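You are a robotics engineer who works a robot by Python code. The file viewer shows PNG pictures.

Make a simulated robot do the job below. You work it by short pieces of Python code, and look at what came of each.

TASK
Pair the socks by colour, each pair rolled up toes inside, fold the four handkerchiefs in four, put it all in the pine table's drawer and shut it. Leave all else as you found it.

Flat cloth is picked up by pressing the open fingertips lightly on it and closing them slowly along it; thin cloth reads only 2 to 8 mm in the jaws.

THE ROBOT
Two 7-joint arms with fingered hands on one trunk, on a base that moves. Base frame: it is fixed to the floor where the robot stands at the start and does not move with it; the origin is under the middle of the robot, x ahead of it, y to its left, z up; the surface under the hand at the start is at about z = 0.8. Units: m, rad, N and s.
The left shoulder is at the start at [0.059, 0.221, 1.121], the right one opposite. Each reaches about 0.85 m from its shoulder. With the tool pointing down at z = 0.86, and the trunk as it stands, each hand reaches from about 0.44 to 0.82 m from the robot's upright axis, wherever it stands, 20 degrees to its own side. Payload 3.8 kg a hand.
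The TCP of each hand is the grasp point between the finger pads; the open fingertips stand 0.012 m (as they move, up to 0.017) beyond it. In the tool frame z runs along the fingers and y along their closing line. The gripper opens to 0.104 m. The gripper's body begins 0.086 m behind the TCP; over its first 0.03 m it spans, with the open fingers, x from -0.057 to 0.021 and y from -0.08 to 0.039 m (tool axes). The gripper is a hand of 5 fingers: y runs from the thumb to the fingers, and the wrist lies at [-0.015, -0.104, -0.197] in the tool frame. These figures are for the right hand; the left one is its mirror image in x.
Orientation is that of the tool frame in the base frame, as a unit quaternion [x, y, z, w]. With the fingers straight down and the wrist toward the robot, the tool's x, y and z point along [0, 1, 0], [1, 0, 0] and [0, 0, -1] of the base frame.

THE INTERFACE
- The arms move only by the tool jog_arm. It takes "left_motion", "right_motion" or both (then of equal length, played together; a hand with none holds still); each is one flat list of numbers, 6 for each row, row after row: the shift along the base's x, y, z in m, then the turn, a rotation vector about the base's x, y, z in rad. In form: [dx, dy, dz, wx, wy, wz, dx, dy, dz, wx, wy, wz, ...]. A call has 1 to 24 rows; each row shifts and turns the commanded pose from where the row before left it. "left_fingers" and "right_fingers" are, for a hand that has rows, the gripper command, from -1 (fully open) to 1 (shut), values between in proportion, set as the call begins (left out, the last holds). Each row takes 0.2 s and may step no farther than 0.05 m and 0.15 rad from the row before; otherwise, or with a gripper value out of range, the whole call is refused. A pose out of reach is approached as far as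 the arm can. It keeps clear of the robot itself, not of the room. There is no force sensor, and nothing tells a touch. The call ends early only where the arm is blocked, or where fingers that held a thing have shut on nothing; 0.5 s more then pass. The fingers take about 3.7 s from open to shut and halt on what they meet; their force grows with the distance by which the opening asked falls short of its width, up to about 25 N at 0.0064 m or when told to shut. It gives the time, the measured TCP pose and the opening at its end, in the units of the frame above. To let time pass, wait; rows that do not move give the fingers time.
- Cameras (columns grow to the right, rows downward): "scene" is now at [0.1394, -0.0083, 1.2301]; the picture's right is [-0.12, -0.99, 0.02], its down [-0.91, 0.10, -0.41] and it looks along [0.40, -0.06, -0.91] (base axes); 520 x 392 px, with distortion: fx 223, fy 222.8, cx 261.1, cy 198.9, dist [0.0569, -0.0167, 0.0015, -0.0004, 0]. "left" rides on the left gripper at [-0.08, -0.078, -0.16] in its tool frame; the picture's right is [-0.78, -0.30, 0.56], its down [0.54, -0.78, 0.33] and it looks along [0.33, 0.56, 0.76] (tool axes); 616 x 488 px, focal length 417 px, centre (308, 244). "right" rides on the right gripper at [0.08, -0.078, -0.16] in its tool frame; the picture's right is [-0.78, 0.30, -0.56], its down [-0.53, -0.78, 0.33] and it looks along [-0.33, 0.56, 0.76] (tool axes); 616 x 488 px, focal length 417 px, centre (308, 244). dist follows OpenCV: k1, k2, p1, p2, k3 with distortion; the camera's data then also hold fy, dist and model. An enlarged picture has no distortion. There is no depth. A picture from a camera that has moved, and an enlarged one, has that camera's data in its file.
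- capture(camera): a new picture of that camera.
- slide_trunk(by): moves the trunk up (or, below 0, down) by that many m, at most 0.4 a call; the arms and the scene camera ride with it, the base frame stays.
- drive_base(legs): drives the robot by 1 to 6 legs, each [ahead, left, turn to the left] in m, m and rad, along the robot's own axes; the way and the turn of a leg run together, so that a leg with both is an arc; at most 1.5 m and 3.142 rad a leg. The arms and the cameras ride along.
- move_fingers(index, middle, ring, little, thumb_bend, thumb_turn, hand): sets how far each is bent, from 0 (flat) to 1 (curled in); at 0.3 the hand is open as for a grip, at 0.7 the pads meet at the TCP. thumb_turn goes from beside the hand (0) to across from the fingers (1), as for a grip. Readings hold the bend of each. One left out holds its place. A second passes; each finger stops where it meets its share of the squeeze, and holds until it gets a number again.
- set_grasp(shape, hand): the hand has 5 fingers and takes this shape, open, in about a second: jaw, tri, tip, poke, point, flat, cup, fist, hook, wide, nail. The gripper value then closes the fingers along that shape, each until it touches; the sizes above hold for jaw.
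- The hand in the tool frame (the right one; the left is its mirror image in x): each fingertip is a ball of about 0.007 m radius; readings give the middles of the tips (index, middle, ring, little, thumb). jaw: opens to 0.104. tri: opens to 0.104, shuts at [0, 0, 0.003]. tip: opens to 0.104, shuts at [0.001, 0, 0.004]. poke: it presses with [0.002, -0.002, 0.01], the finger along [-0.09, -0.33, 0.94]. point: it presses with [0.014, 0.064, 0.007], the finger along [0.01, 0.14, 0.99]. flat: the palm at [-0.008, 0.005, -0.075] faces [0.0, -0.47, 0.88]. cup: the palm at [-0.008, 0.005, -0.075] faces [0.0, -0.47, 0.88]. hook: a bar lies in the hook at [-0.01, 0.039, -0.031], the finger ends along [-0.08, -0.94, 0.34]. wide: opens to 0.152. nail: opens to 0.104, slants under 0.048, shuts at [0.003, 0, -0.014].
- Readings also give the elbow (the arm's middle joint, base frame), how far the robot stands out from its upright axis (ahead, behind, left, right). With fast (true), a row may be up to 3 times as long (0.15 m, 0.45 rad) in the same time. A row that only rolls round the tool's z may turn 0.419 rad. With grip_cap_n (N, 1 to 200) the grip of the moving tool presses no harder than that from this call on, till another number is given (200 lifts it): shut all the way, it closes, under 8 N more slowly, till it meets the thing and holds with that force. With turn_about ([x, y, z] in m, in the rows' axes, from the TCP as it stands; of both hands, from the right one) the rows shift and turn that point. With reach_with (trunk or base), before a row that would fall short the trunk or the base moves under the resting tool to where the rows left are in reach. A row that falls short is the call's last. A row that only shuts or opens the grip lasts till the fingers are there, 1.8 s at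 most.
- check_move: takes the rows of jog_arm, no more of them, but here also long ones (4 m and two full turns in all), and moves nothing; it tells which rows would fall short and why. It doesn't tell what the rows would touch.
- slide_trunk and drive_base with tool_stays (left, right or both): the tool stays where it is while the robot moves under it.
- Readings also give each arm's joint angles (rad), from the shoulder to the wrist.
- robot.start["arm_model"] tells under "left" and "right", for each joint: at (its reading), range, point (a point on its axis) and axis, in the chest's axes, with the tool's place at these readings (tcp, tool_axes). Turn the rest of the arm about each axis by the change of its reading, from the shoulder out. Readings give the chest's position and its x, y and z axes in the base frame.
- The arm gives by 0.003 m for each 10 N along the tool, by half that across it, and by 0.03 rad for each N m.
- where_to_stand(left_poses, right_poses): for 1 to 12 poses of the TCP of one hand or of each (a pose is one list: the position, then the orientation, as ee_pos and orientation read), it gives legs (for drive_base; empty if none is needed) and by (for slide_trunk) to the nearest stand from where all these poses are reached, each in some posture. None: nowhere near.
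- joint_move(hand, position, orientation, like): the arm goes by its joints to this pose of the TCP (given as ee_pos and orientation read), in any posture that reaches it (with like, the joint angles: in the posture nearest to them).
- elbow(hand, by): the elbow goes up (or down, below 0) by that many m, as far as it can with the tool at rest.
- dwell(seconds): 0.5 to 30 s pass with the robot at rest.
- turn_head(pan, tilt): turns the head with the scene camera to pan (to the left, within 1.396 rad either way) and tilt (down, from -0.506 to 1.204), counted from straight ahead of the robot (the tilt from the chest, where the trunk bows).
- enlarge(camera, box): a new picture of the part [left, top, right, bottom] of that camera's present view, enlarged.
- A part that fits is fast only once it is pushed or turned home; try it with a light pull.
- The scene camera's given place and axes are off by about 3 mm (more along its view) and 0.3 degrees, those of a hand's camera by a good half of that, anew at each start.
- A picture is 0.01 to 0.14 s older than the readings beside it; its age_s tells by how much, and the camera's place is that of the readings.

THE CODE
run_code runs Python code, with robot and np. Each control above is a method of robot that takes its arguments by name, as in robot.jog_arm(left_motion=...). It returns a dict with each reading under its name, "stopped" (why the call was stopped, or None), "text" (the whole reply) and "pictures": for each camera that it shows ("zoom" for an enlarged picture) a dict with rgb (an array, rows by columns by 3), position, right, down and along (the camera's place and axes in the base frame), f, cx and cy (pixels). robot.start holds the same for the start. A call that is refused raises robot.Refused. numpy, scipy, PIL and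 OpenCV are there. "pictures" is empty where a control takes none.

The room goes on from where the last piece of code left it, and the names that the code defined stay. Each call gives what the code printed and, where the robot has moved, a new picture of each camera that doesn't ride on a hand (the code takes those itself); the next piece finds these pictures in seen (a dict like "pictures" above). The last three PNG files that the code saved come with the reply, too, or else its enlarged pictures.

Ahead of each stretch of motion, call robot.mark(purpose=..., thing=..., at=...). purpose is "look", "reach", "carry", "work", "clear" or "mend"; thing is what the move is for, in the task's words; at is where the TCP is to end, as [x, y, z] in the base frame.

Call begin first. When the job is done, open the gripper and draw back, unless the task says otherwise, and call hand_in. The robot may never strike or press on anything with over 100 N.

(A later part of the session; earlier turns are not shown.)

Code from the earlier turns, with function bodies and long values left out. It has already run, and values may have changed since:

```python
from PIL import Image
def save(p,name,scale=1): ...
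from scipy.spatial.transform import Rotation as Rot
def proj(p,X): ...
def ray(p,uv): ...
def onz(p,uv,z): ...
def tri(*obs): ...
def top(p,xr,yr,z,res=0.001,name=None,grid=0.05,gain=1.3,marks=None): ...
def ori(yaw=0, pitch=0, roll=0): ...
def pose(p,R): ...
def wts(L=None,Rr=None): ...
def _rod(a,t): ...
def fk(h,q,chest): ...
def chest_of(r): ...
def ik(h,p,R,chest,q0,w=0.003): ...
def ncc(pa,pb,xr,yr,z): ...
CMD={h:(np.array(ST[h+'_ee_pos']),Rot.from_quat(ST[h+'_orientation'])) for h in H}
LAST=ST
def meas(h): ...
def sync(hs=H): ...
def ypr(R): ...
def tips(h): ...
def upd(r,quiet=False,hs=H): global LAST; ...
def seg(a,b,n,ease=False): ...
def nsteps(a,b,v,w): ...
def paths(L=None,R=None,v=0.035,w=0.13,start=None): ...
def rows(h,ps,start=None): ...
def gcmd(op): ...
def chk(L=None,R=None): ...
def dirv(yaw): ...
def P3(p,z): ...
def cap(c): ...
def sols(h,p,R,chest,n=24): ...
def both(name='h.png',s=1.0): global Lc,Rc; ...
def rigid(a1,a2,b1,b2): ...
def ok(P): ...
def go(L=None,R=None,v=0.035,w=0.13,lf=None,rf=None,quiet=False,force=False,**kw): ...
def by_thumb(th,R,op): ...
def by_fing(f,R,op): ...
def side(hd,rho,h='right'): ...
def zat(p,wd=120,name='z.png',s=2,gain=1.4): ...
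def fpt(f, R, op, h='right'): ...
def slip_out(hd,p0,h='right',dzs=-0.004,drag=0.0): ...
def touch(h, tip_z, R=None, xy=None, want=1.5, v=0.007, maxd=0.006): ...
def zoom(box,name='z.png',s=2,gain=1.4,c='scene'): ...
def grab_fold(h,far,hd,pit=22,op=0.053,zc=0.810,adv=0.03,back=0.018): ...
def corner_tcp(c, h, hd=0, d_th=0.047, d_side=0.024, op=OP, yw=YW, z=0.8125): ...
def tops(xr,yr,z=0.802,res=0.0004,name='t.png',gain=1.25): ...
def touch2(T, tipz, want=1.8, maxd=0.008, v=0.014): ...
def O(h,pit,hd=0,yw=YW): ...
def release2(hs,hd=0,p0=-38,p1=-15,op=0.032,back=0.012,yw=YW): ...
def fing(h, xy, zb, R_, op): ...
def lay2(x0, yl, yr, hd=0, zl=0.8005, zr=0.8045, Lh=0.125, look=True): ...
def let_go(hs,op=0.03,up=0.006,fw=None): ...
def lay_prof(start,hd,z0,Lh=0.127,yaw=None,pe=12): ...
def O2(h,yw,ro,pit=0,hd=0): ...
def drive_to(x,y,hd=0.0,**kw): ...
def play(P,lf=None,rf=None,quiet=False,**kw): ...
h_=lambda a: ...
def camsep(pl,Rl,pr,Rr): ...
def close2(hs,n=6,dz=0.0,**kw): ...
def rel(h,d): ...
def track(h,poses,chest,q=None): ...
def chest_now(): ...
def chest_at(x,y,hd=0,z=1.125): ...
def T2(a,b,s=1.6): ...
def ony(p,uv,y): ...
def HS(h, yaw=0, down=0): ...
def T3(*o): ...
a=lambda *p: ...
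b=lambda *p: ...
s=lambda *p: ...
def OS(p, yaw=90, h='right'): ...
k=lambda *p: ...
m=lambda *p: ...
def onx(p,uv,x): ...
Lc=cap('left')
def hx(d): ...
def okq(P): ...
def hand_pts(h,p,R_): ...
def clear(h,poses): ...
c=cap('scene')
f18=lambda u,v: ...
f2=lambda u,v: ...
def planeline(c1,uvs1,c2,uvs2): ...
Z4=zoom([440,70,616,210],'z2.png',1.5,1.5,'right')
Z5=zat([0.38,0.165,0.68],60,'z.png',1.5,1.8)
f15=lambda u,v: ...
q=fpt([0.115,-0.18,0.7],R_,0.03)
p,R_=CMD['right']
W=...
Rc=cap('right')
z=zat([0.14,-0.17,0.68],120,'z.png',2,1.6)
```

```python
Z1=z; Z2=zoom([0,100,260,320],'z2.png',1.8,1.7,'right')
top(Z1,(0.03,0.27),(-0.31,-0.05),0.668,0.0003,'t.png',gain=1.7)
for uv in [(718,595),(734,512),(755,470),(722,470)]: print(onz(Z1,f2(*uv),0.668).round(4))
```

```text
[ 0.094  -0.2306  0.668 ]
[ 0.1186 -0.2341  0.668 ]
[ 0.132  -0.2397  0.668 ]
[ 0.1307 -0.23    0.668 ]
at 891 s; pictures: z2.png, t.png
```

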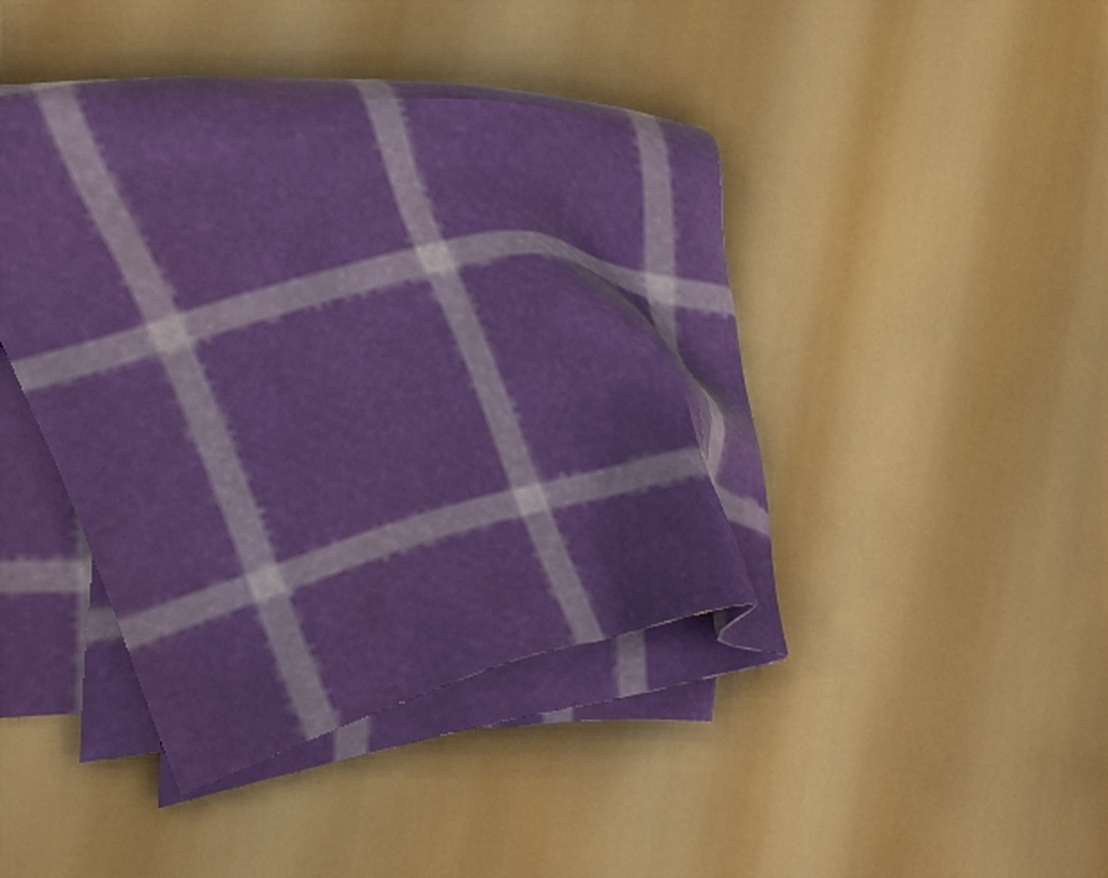

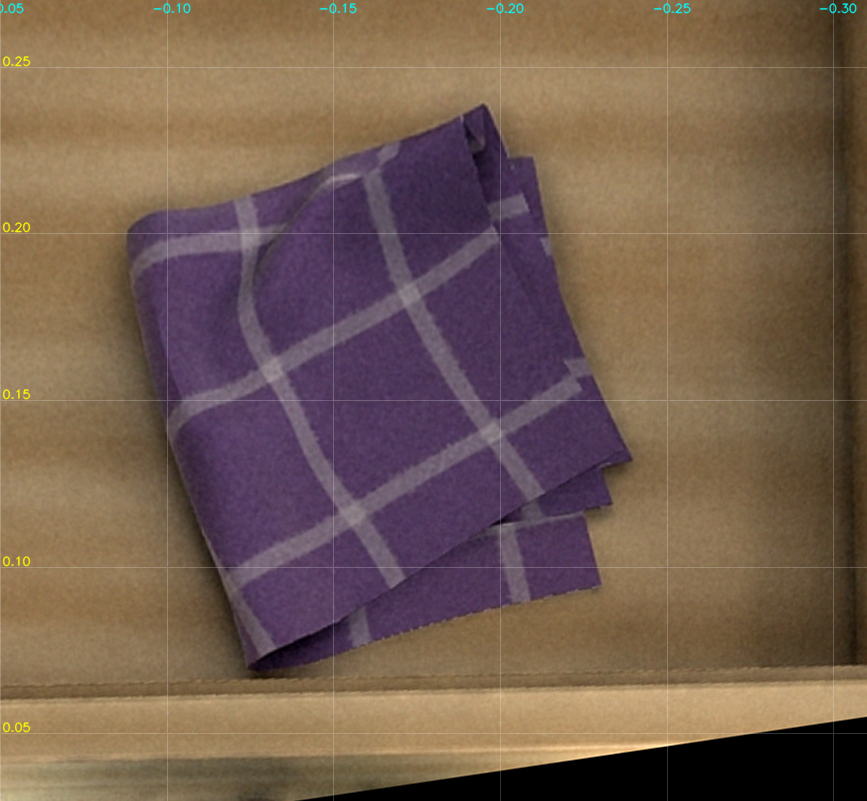

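```python
for nm,u2,u1 in [('2nd corner',(80,761),(734,512)),('3rd corner',(160,805),(755,470)),('far right bottom',(712,720),(676,185)),('cross A',(167,333),(469,485)),('cross B',(266,580),(617,424)),('cross C',(434,256),(408,336)),('cross D',(529,499),(546,286)),('cross E',(660,290),(404,218)),('top stripe end near',(127,634),(651,494)),('top edge stripe1',(320,727),(704,391)),('top edge stripe2',(590,639),(634,245)),('3rd edge stripe2',(632,694),(666,222)),('fold end',(787,657),(632,137)),('ridge end',(753,604),(612,145)),('ridge stripe',(700,460),(524,178))]:
    print(nm,T3((Z2,f18(*u2)),(Z1,f2(*u1))))
```

```text
2nd corner (array([ 0.1191, -0.2321,  0.6681]), array([0.0021, 0.0021]))
3rd corner (array([ 0.1323, -0.2376,  0.6686]), array([0.0021, 0.0021]))
far right bottom (array([ 0.2191, -0.2077,  0.6776]), array([0.0026, 0.0026]))
cross A (array([ 0.1148, -0.1552,  0.6717]), array([0.0011, 0.0011]))
cross B (array([ 0.1393, -0.196 ,  0.6727]), array([0.002, 0.002]))
cross C (array([ 0.1532, -0.1319,  0.6844]), array([0.0009, 0.0009]))
cross D (array([ 0.1785, -0.1713,  0.677 ]), array([0.0012, 0.0012]))
cross E (array([ 0.1929, -0.1253,  0.6816]), array([0.0007, 0.0007]))
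top stripe end near (array([ 0.1208, -0.2085,  0.6679]), array([0.0012, 0.0012]))
top edge stripe1 (array([ 0.1533, -0.2206,  0.6727]), array([0.0025, 0.0025]))
top edge stripe2 (array([ 0.1938, -0.1964,  0.6823]), array([0.0019, 0.0019]))
3rd edge stripe2 (array([ 0.2031, -0.2054,  0.6823]), array([0.0022, 0.0022]))
fold end (array([ 0.2295, -0.193 ,  0.6862]), array([0.0018, 0.0018]))
ridge end (array([ 0.2186, -0.1862,  0.6998]), array([0.0019, 0.0019]))
ridge stripe (array([ 0.2046, -0.1608,  0.6972]), array([0.0014, 0.0014]))
at 891 s; pictures: none, as the robot has not moved
```

```python
robot.mark(purpose='mend',thing='purple handkerchief',at=[0.19,-0.2,0.69])
R_=ori(90,20); q=fpt([0.247,-0.178,0.7],R_,0.031); zt=0.6824+0.0075
W=[(P3(q,0.73),R_),(P3(q,zt+0.002),R_),(P3(q-[0.012,0,0],zt),R_),(P3(q-[0.04,0,0],zt),R_)]
print(clear('right',W))
go(R=W,v=[0.035,0.02,0.01,0.01])
def rpic(name='h.png',g=1.5,h='right'):
    global Rc,Lc
    c_=cap(h)
    if h=='right': Rc=c_
    else: Lc=c_
    Image.fromarray(np.clip(c_['rgb']*g,0,255).astype('uint8')).resize((924,732),Image.LANCZOS).save(name); return c_
rpic(); top(Rc,(0.05,0.27),(-0.29,-0.07),0.668,0.0003,'t.png',gain=1.7,marks=[t[:2] for t in tips('right')])
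```

```text
[('top', 0.037), ('top', 0.036), ('top', 0.048), ('rwall', 0.067)]
R [ 0.2035 -0.1997  0.6892] ypr [89.9 19.7 -0. ] err mm [-1.  -1.9 -0.7] op 0.031 tipz [0.6714 0.6709 0.673  0.6861 0.6861]
t 894.0 base [-0.2239, -0.1798, 0.003] chest [-0.2033, -0.1808, 1.1262]
at 894 s; pictures: scene, h.png, t.png
```

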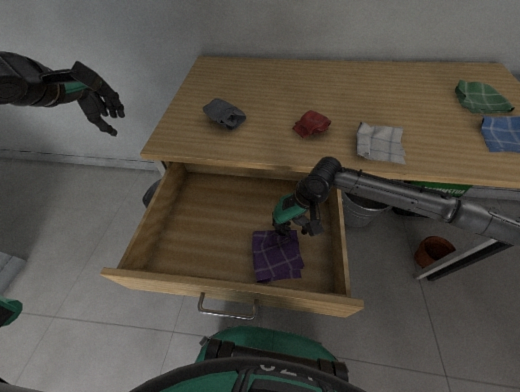

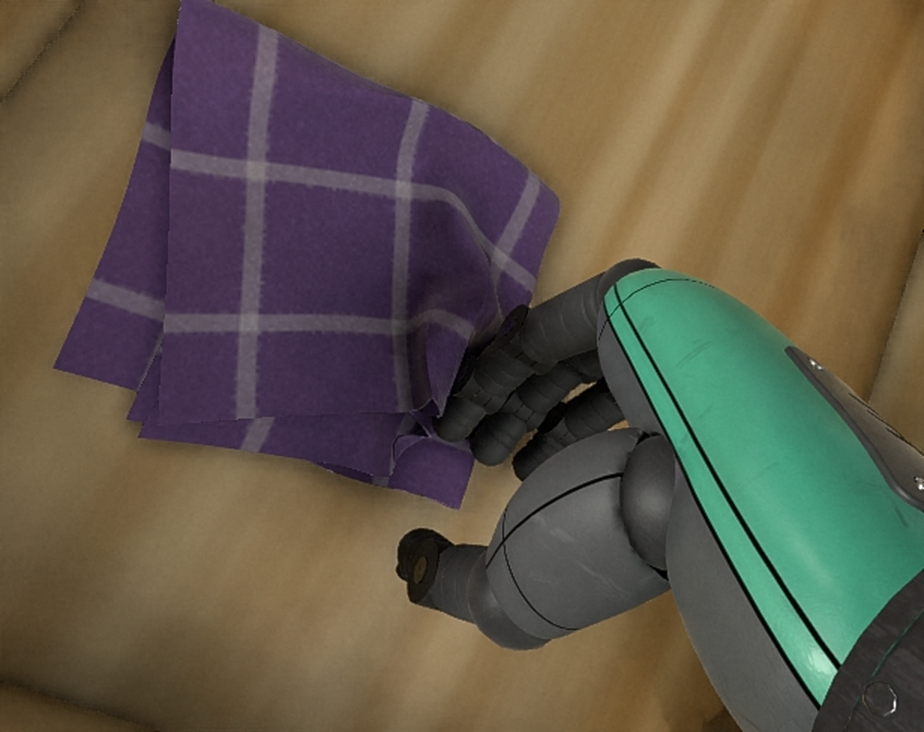

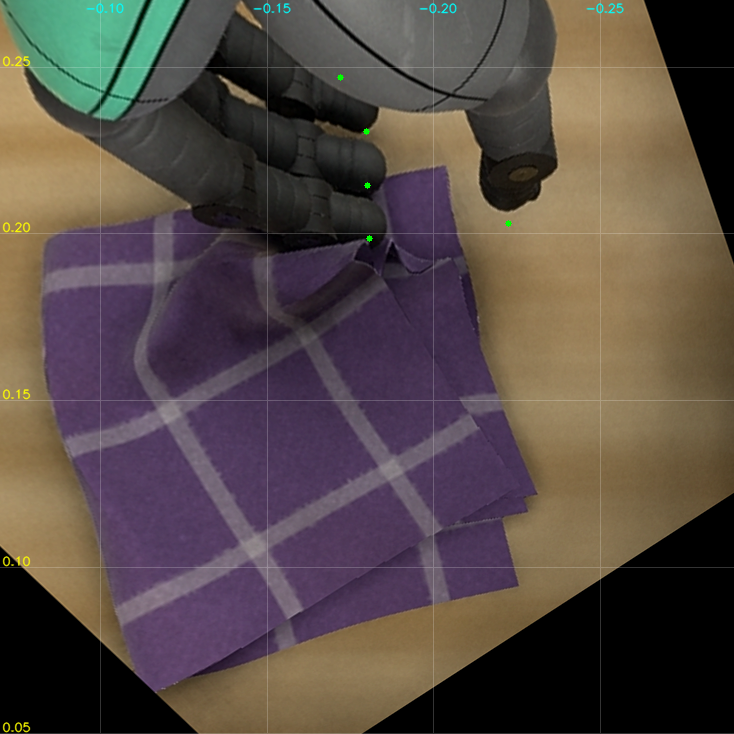

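```python
p,R_=CMD['right']
W=[(p+[0.025,0,0.001],R_),(p+[0.04,0,0.012],R_),(p+[0.04,-0.01,0.07],R_)]
go(R=W,v=[0.012,0.012,0.03])
rpic(); top(Rc,(0.05,0.27),(-0.29,-0.07),0.668,0.0003,'t.png',gain=1.7,marks=[t[:2] for t in tips('right')]); z=zat([0.14,-0.17,0.68],120,'z.png',2,1.6)
```

```text
R [ 0.244  -0.2095  0.7592] ypr [90.  19.8  0. ] err mm [-0.5 -1.7 -0.7] op 0.031 tipz [0.7414 0.7408 0.7429 0.7561 0.7562]
t 895.9 base [-0.2239, -0.1798, 0.003] chest [-0.2032, -0.1807, 1.1262]
at 896 s; pictures: scene, h.png, t.png, z.png
```

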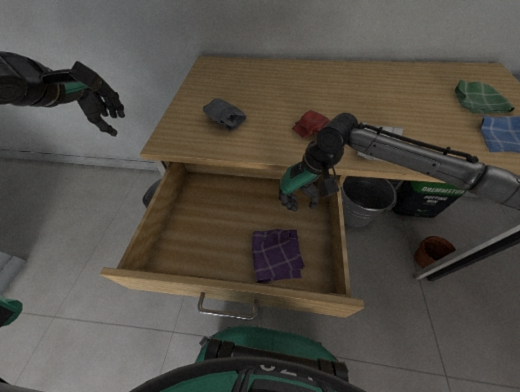

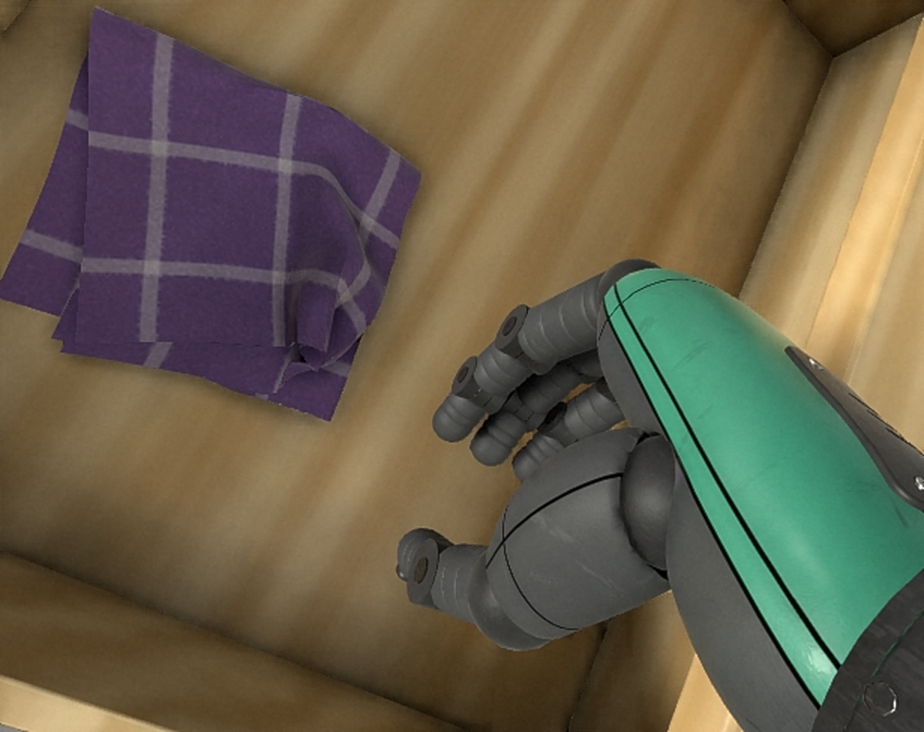

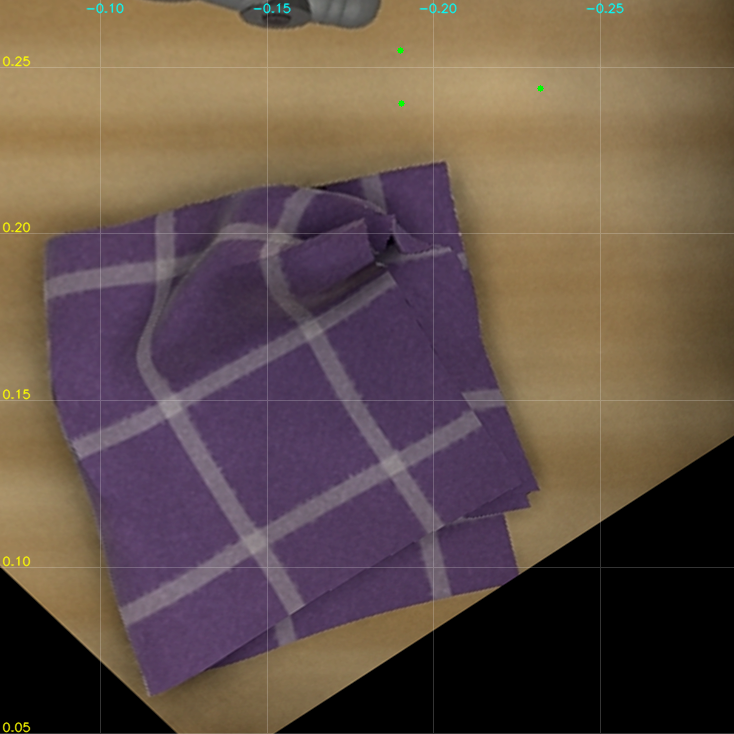

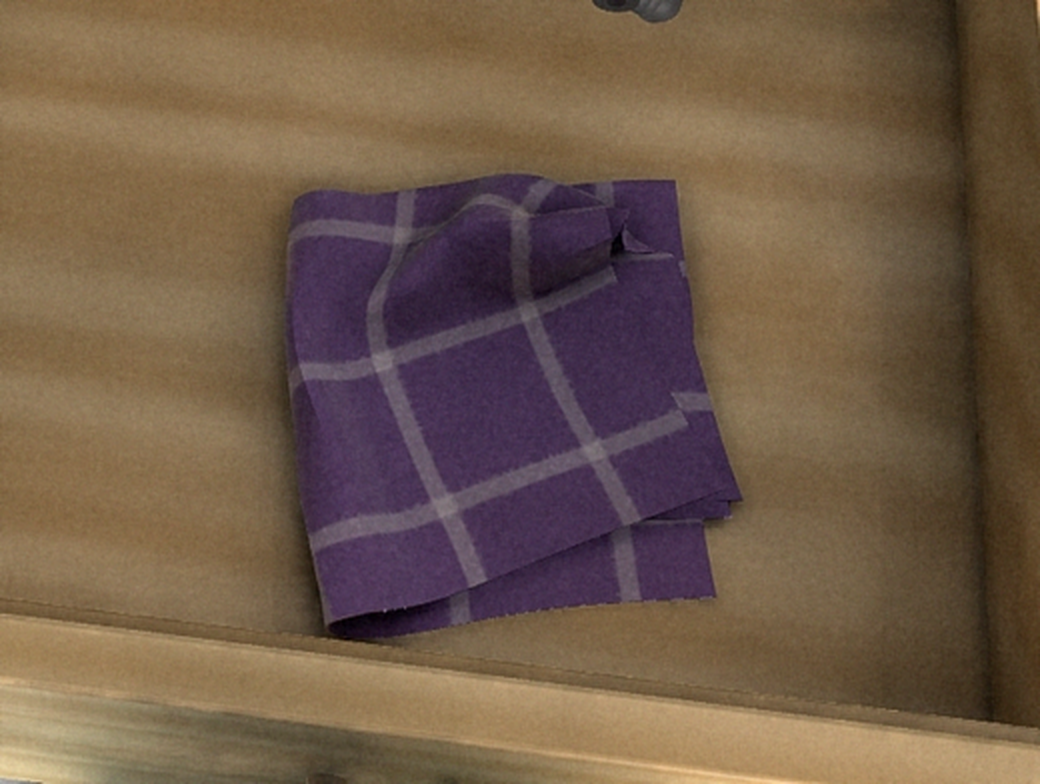

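```python
robot.mark(purpose='mend',thing='purple handkerchief',at=[0.152,-0.172,0.675])
R_=ori(12,-3); op=0.016
mid=np.array([0.165,-0.180,0]); q=mid-R_.apply([-0.011,op/2+0.007,0.004]); print(q, q+R_.apply([0,-op/2-0.007,0]))
W=[((0.2,-0.19,0.76),ori(55,10)),(P3(q,0.715),R_)]
print(clear('right',W+[(P3(q,0.675),R_)]))
go(R=W,rf=gcmd(op),v=0.025,w=0.14)
rpic(); top(Rc,(0.05,0.27),(-0.29,-0.07),0.670,0.0003,'t.png',gain=1.7,marks=[t[:2] for t in tips('right')]); print(LAST['right_bend'],LAST['right_fingertips'])
```

```text
[ 0.1479 -0.1724  0.0032] [ 0.1332 -0.1755  0.0024]
[('rwall', 0.056), ('front', 0.019), ('front', 0.012)]
R [ 0.1469 -0.1738  0.7142] ypr [11.9 -3.1  0.2] err mm [-1.  -1.4 -0.8] op 0.0145 tipz [0.7041 0.704  0.7069 0.7195 0.7034]
t 898.5 base [-0.2239, -0.1798, 0.003] chest [-0.2028, -0.1808, 1.1253]
[0.63, 0.63, 0.64, 0.64, 0.64, 1.0] [[0.0056, 0.0153, 0.004], [-0.0113, 0.0153, 0.004], [-0.0263, 0.0158, 0.0011], [-0.0429, 0.0167, -0.0115], [-0.0004, -0.0166, 0.0029]]
at 898 s; pictures: scene, h.png, t.png
```

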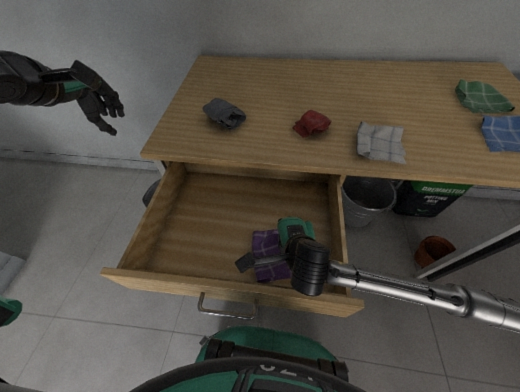

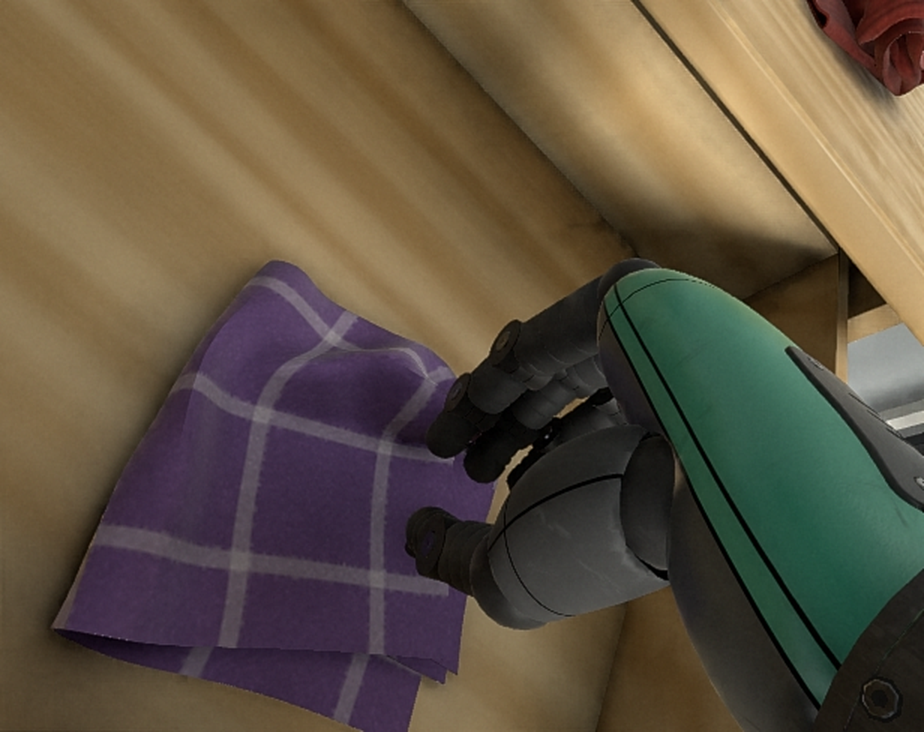

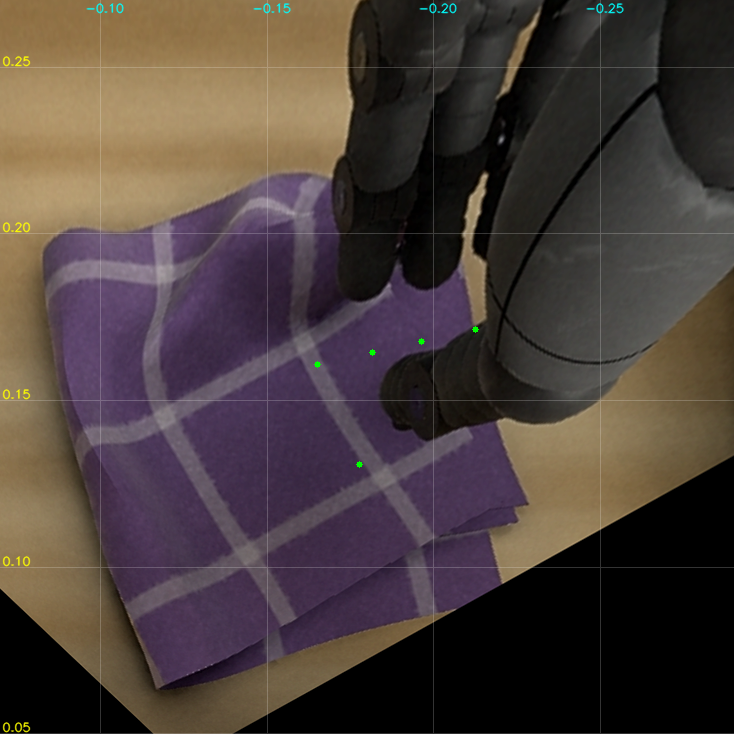

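```python
R_=ori(16,-3); q=np.array([0.151,-0.166])
print(clear('right',[(P3(q,0.675),R_)]))
touch2({'right':(q,R_)},{'right':0.6655},want=1.2,maxd=0.006)
for bnd in (0.48,0.33,0.2):
    r=robot.move_fingers(hand='right',index=bnd,middle=bnd,ring=bnd,little=bnd); upd(r,True); print(bnd,tips('right').round(3).tolist())
rpic(); top(Rc,(0.05,0.27),(-0.29,-0.07),0.670,0.0003,'t.png',gain=1.7,marks=[t[:2] for t in tips('right')])
```

```text
[('front', 0.015)]
right give 2.5 cmd z 0.6763 tipz [0.6686 0.6686 0.6715 0.6841 0.6674]
0.48 [[0.183, -0.152, 0.677], [0.186, -0.169, 0.676], [0.192, -0.184, 0.68], [0.195, -0.198, 0.692], [0.135, -0.172, 0.676]]
0.33 [[0.193, -0.149, 0.677], [0.206, -0.163, 0.677], [0.211, -0.178, 0.682], [0.207, -0.194, 0.697], [0.135, -0.172, 0.676]]
0.2 [[0.213, -0.142, 0.683], [0.226, -0.157, 0.683], [0.228, -0.175, 0.687], [0.223, -0.194, 0.705], [0.136, -0.173, 0.676]]
at 904 s; pictures: scene, h.png, t.png
```

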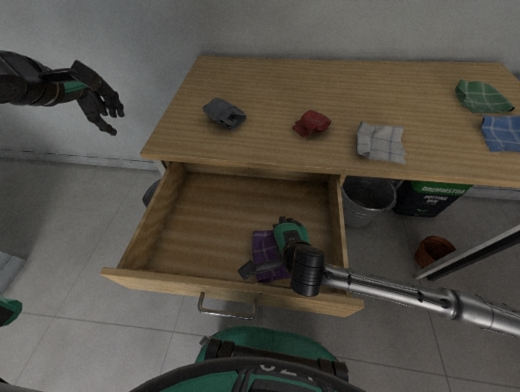

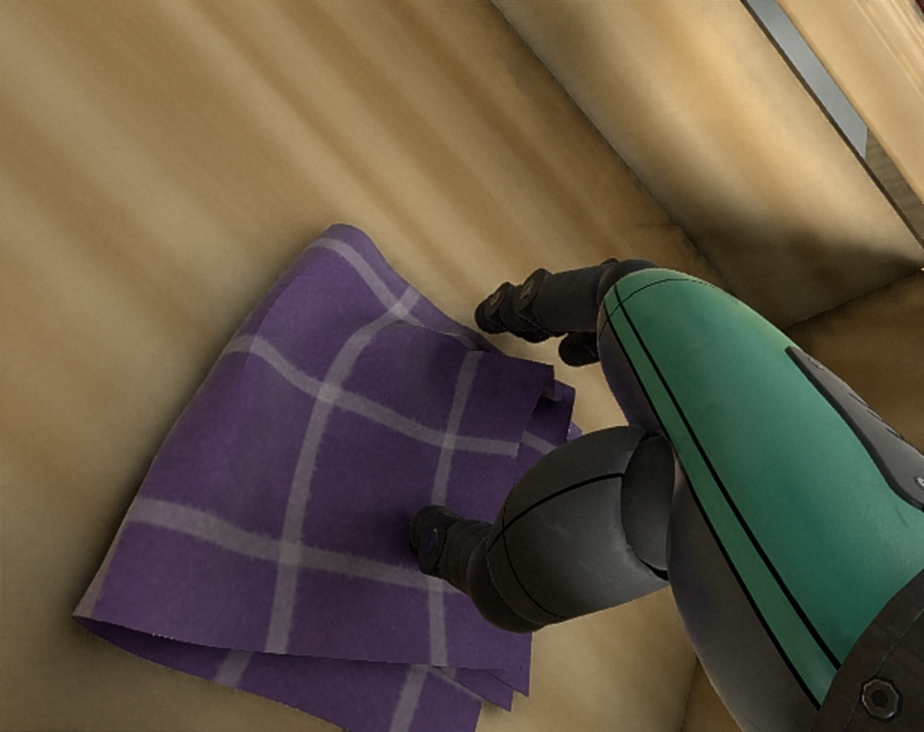

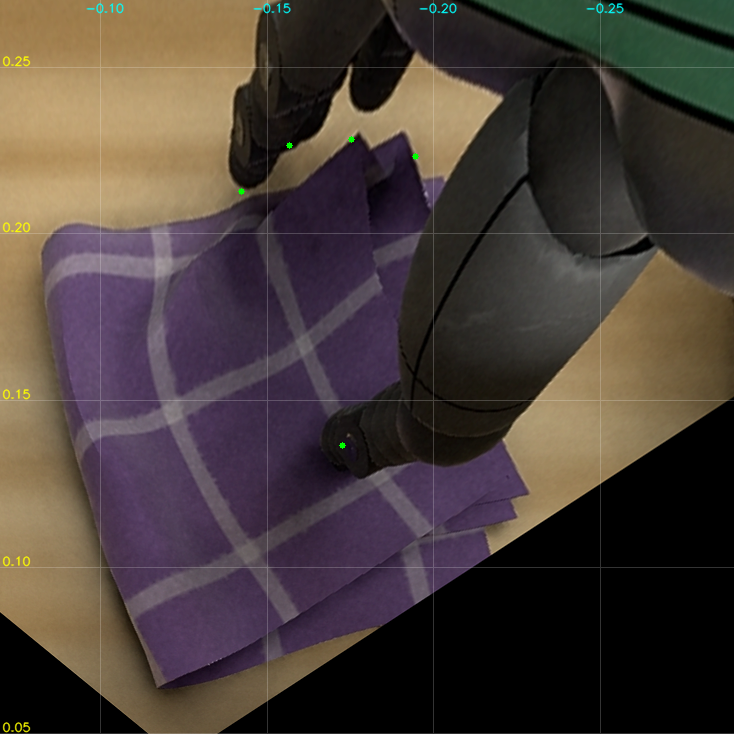

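```python
p,R_=CMD['right']
play({'right':[(p+[0,0,0.0035],R_)]},quiet=True); print(tips('right')[:,2]-0.007,(meas('right')[0]-CMD['right'][0])*1000)
r=robot.move_fingers(hand='right',thumb_bend=0.48); upd(r,True); print(tips('right').round(4).tolist())
rpic(); top(Rc,(0.05,0.27),(-0.29,-0.07),0.670,0.0003,'t.png',gain=1.7,marks=[t[:2] for t in tips('right')])
```

```text
[0.6797 0.6763 0.6805 0.6975 0.6679] [-0.9    -2.2    -0.5648]
[[0.2171, -0.1406, 0.6865], [0.2264, -0.1579, 0.6837], [0.2283, -0.1763, 0.6879], [0.2219, -0.1958, 0.7049], [0.1182, -0.1806, 0.6749]]
at 906 s; pictures: scene, h.png, t.png
```

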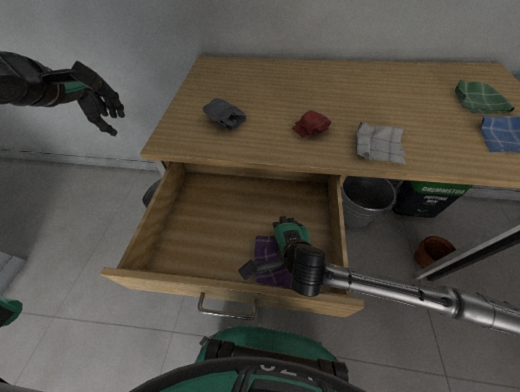

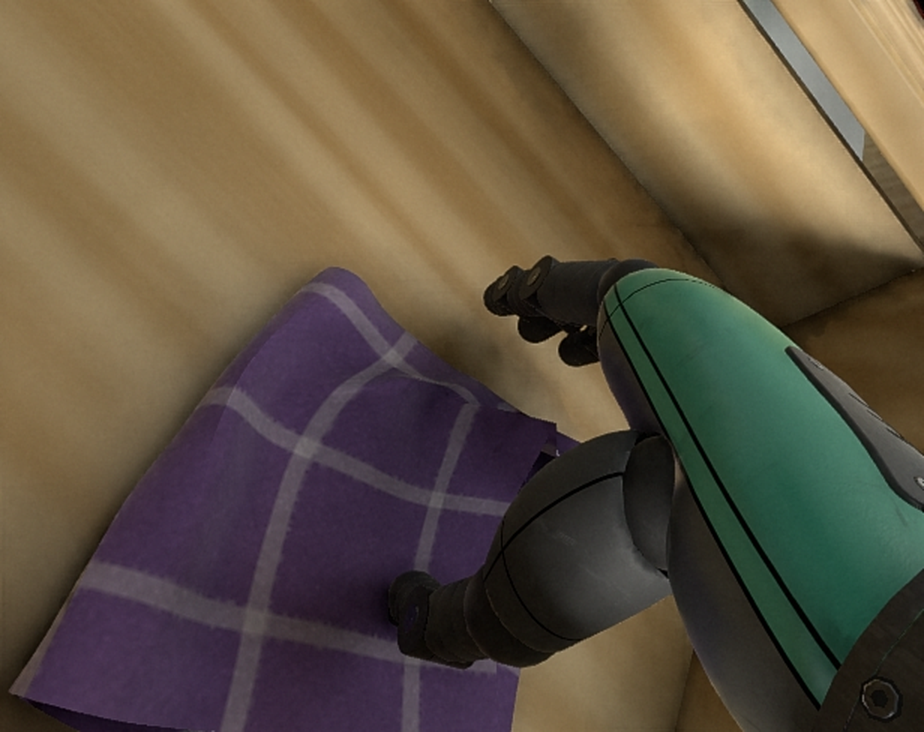

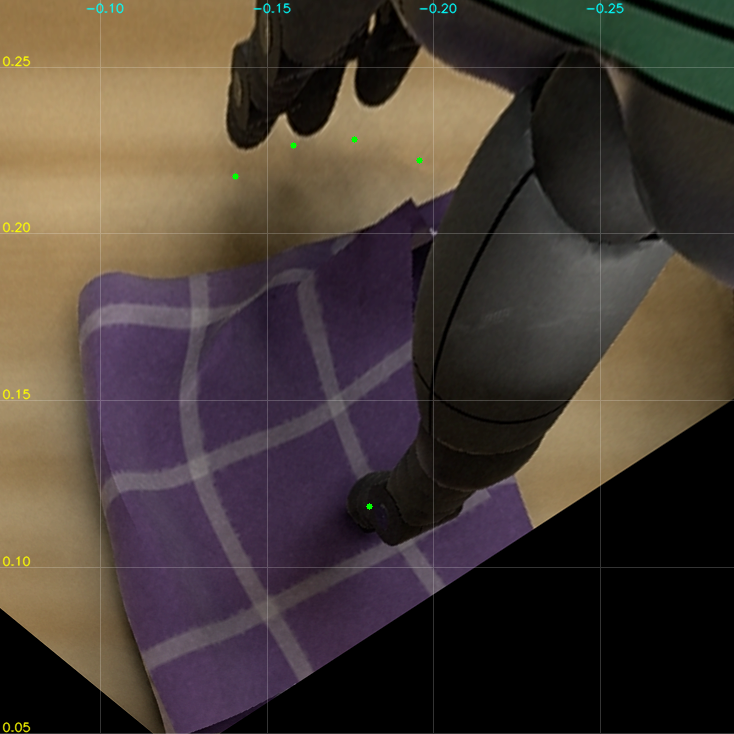

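```python
z=zat([0.45,-0.41,0.80],90,'z.png',2,1.2); top(z,(0.34,0.56),(-0.52,-0.29),0.803,0.0003,'t.png',gain=1.2)
```

```text
at 906 s; pictures: z.png, t.png
```

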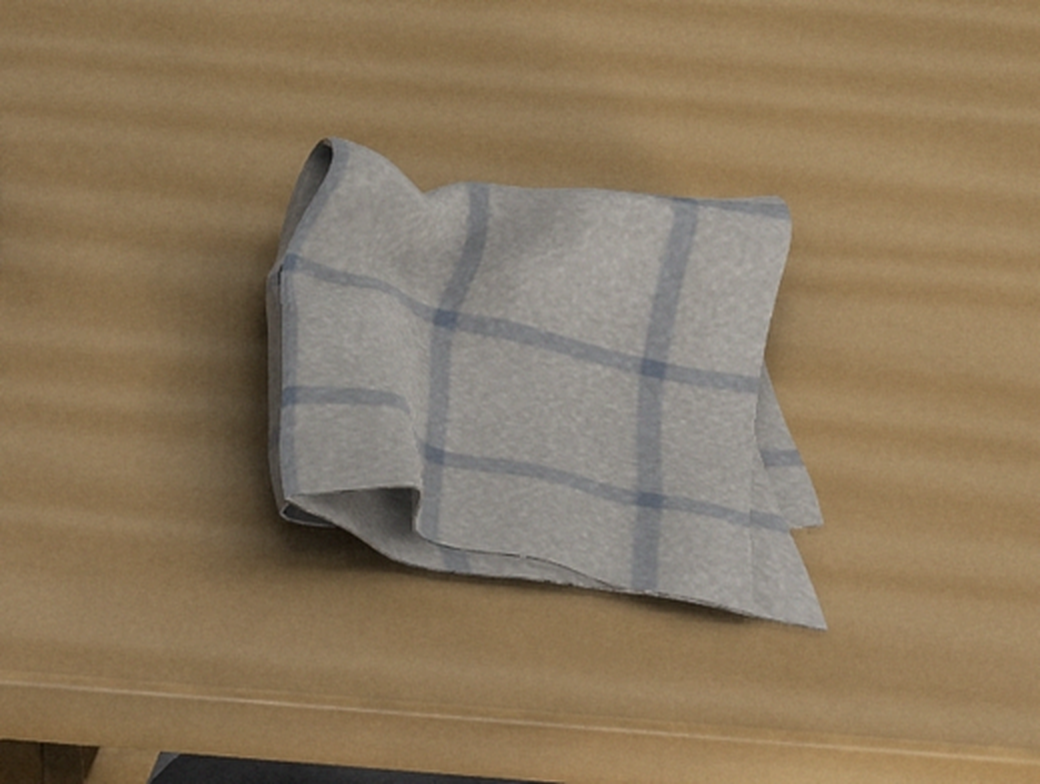

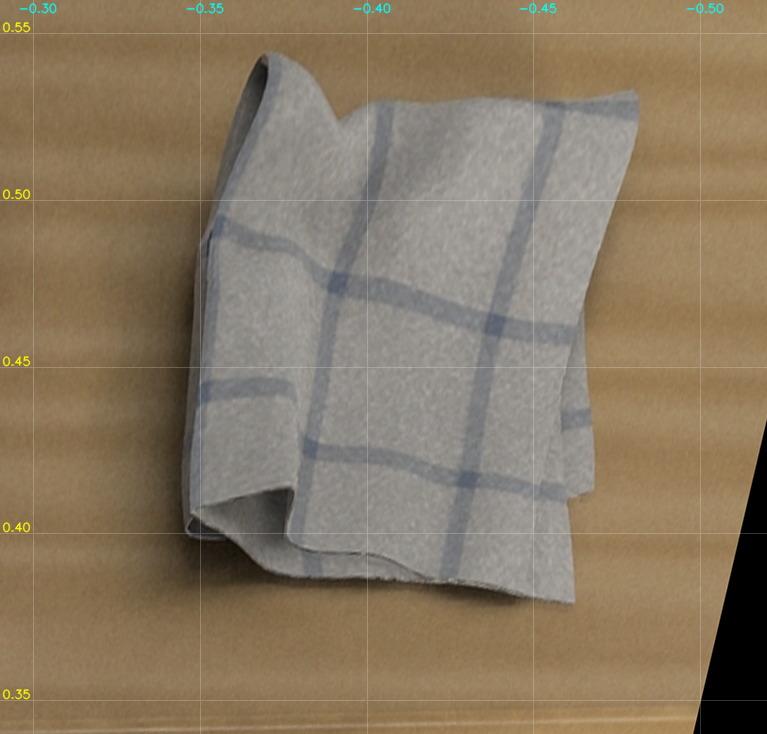

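```python
robot.mark(purpose='reach',thing='white handkerchief',at=[0.508,-0.413,0.815])
p,R_=CMD['right']
W=[(p+[0.003,0,0.03],R_),(p+[0.03,-0.015,0.11],ori(12,0))]
go(R=W,v=[0.02,0.035],quiet=True)
W=[((0.27,-0.27,0.86),ori(6,0)),((0.50,-0.413,0.85),ori(0,2))]
print(clear('right',paths(R=W)['right']))
go(R=W,rf=gcmd(0.034),v=0.04)
rpic(g=1.2); top(Rc,(0.36,0.58),(-0.52,-0.30),0.806,0.0003,'t.png',gain=1.2,marks=[t[:2] for t in tips('right')]); z=zat([0.13,-0.17,0.68],120,'z.png',2,1.6)
```

```text
[('rwall', 0.05), ('rwall', 0.046), ('rwall', 0.053), ('top', 0.06), ('top', 0.059), ('top', 0.048), ('top', 0.046), ('top', 0.045), ('top', 0.043), ('top', 0.042), ('top', 0.041), ('top', 0.039), ('top', 0.038)]
R [ 0.4988 -0.4149  0.8498] ypr [0.2 2.1 0.3] err mm [-1.2 -1.9 -0.2] op 0.0351 tipz [0.8377 0.8371 0.8429 0.8547 0.8408]
t 909.9 base [-0.2239, -0.1798, 0.003] chest [-0.2029, -0.181, 1.1251]
at 910 s; pictures: scene, h.png, t.png, z.png
```

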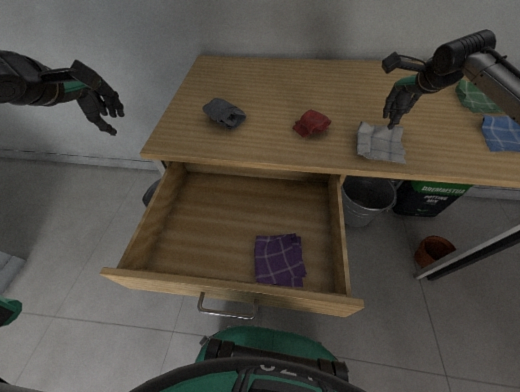

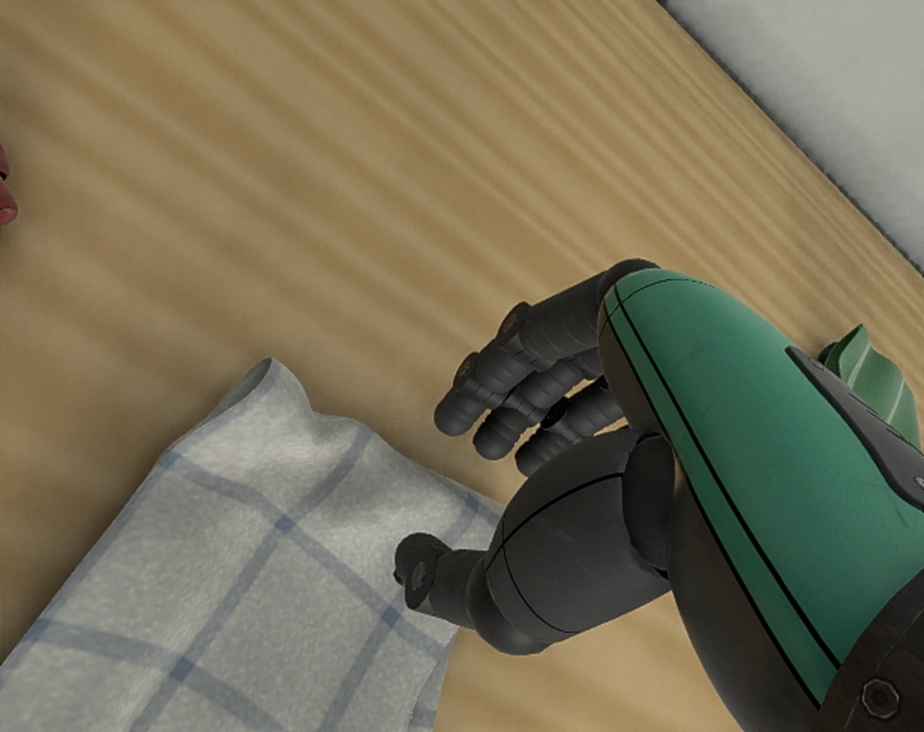

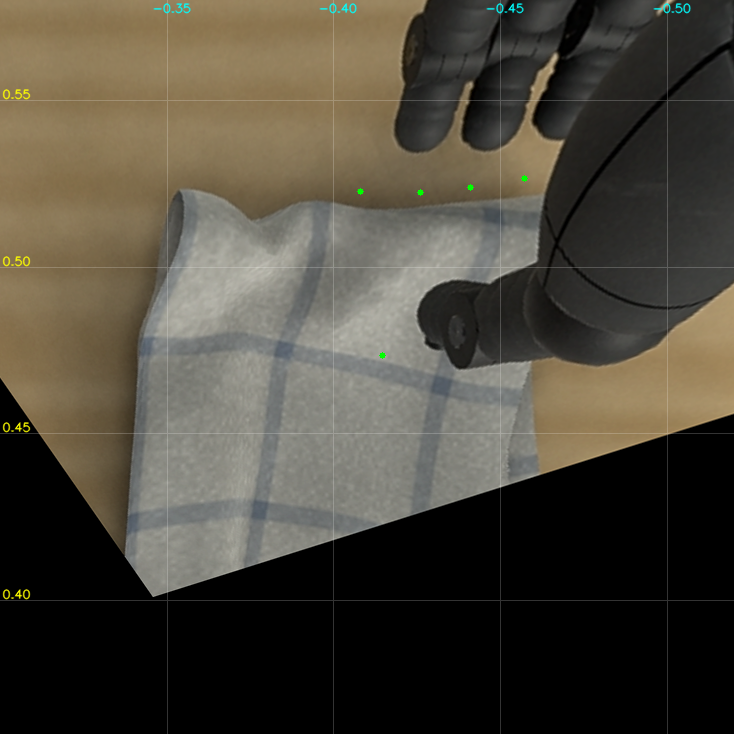

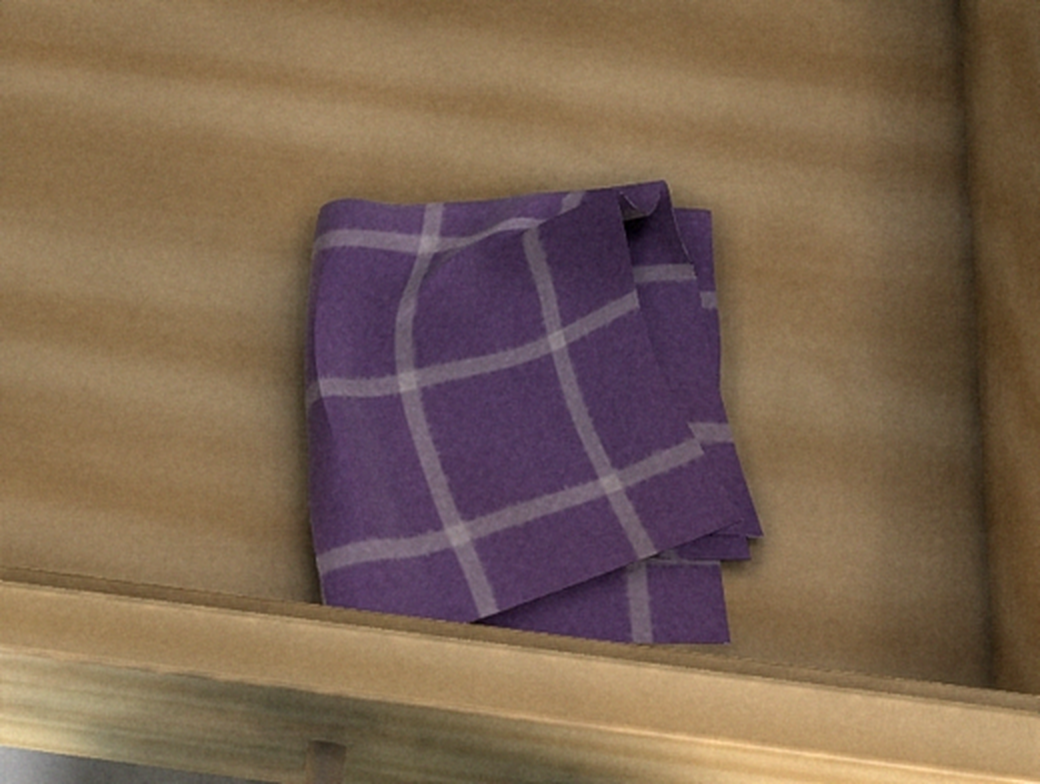

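```python
R_=ori(0,2)
play(paths(R=[((0.503,-0.408,0.83),R_)],v=0.015),rf=gcmd(0.03),quiet=True)
touch2({'right':([0.503,-0.408],R_)},{'right':0.8035},want=1.6)
p,_=CMD['right']
play({'right':[(p,R_)]*3},rf=gcmd(0.013),quiet=True); print(LAST['right_opening'],LAST['right_bend'])
r=robot.move_fingers(hand='right',index=0.72,middle=0.68,ring=0.65,little=0.63,thumb_bend=0.71); upd(r,True); print(LAST['right_opening'],LAST['right_bend'],LAST['right_fingertips'])
go(R=[(p+[-0.002,0,0.028],ori(0,8))],v=0.01); print(LAST['right_opening'],LAST['right_bend'],LAST['right_fingertips'])
rpic(g=1.2); z=zat([0.47,-0.41,0.82],90,'z.png',2,1.3)
```

```text
right give 2.4 cmd z 0.8138 tipz [0.8052 0.8056 0.8085 0.8196 0.807 ]
0.0101 [0.69, 0.67, 0.7, 0.7, 0.67, 1.0]
0.0014 [0.7, 0.67, 0.65, 0.63, 0.68, 1.0] [[0.0075, 0.0072, 0.0028], [-0.0101, 0.0115, 0.004], [-0.0268, 0.0143, -0.0003], [-0.0428, 0.0195, -0.0118], [0.0015, -0.0075, 0.0029]]
R [ 0.5007 -0.4098  0.8409] ypr [0.1 7.9 0. ] err mm [-0.3 -1.8 -0.9] op 0.0009 tipz [0.8304 0.8282 0.8322 0.8432 0.8322]
t 916.1 base [-0.2239, -0.1798, 0.003] chest [-0.2024, -0.1807, 1.1251]
0.0009 [0.71, 0.67, 0.65, 0.63, 0.69, 1.0] [[0.006, 0.006, 0.0027], [-0.0114, 0.0098, 0.0044], [-0.0268, 0.0143, -0.0003], [-0.0417, 0.019, -0.012], [0.0008, -0.0093, 0.003]]
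at 916 s; pictures: scene, h.png, z.png
```

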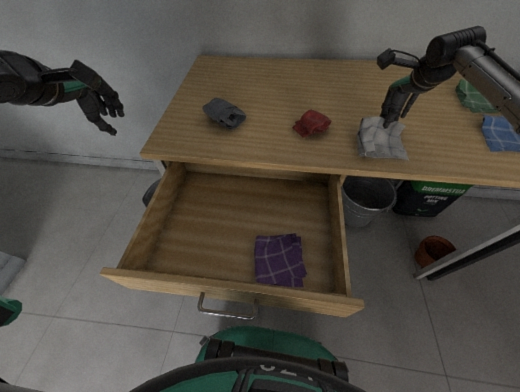

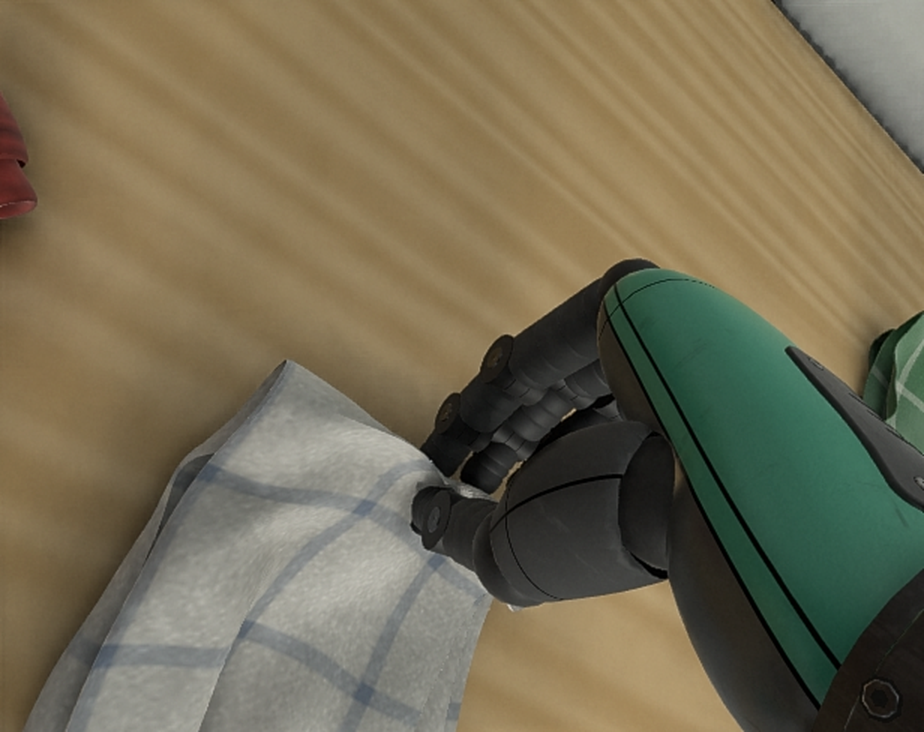

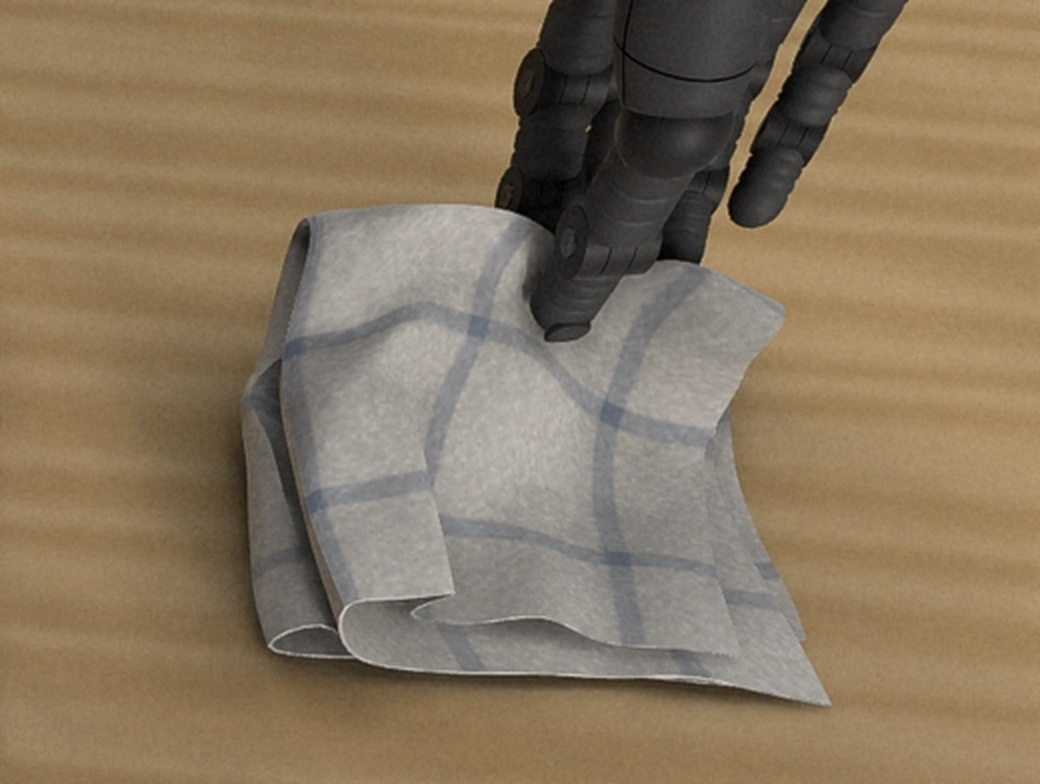

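```python
robot.mark(purpose='carry',thing='white handkerchief',at=[0.28,-0.125,0.695])
def OL(p,lean=-10,yaw=90): return Rot.from_euler('y',lean,degrees=True)*ori(yaw,p)
W=[((0.475,-0.408,0.885),ori(0,20)),((0.43,-0.405,0.935),ori(0,32)),((0.39,-0.39,0.965),ori(12,35))]
go(R=W,v=0.02,w=0.1)
print(LAST['right_opening'],LAST['right_bend'])
rpic(g=1.2); z=zat([0.39,-0.39,0.9],110,'z.png',2,1.3)
WW=[((0.31,-0.29,0.96),OL(35,-5,55)),((0.262,-0.235,0.92),OL(35)),((0.262,-0.24,0.81),OL(35)),((0.268,-0.222,0.778),OL(36)),((0.275,-0.187,0.757),OL(39)),((0.28,-0.152,0.725),OL(42)),((0.28,-0.12,0.692),OL(45)),((0.275,-0.09,0.70),OL(43))]
chk(R=WW); print(clear('right',WW))
```

```text
R [ 0.3896 -0.3919  0.9648] ypr [11.8 34.8 -0.4] err mm [-0.4 -1.9 -0.2] op 0.0009 tipz [0.9521 0.9487 0.95   0.957  0.9606]
t 918.5 base [-0.2239, -0.1798, 0.003] chest [-0.2025, -0.1807, 1.1247]
0.0009 [0.71, 0.67, 0.65, 0.63, 0.69, 1.0]
every row is in reach
[('top', 0.137), ('top', 0.105), ('top', 0.015), ('top', 0.016), ('top', 0.009), ('top', 0.012), ('top', 0.023), ('top', 0.019)]
at 920 s; pictures: scene, h.png, z.png
```

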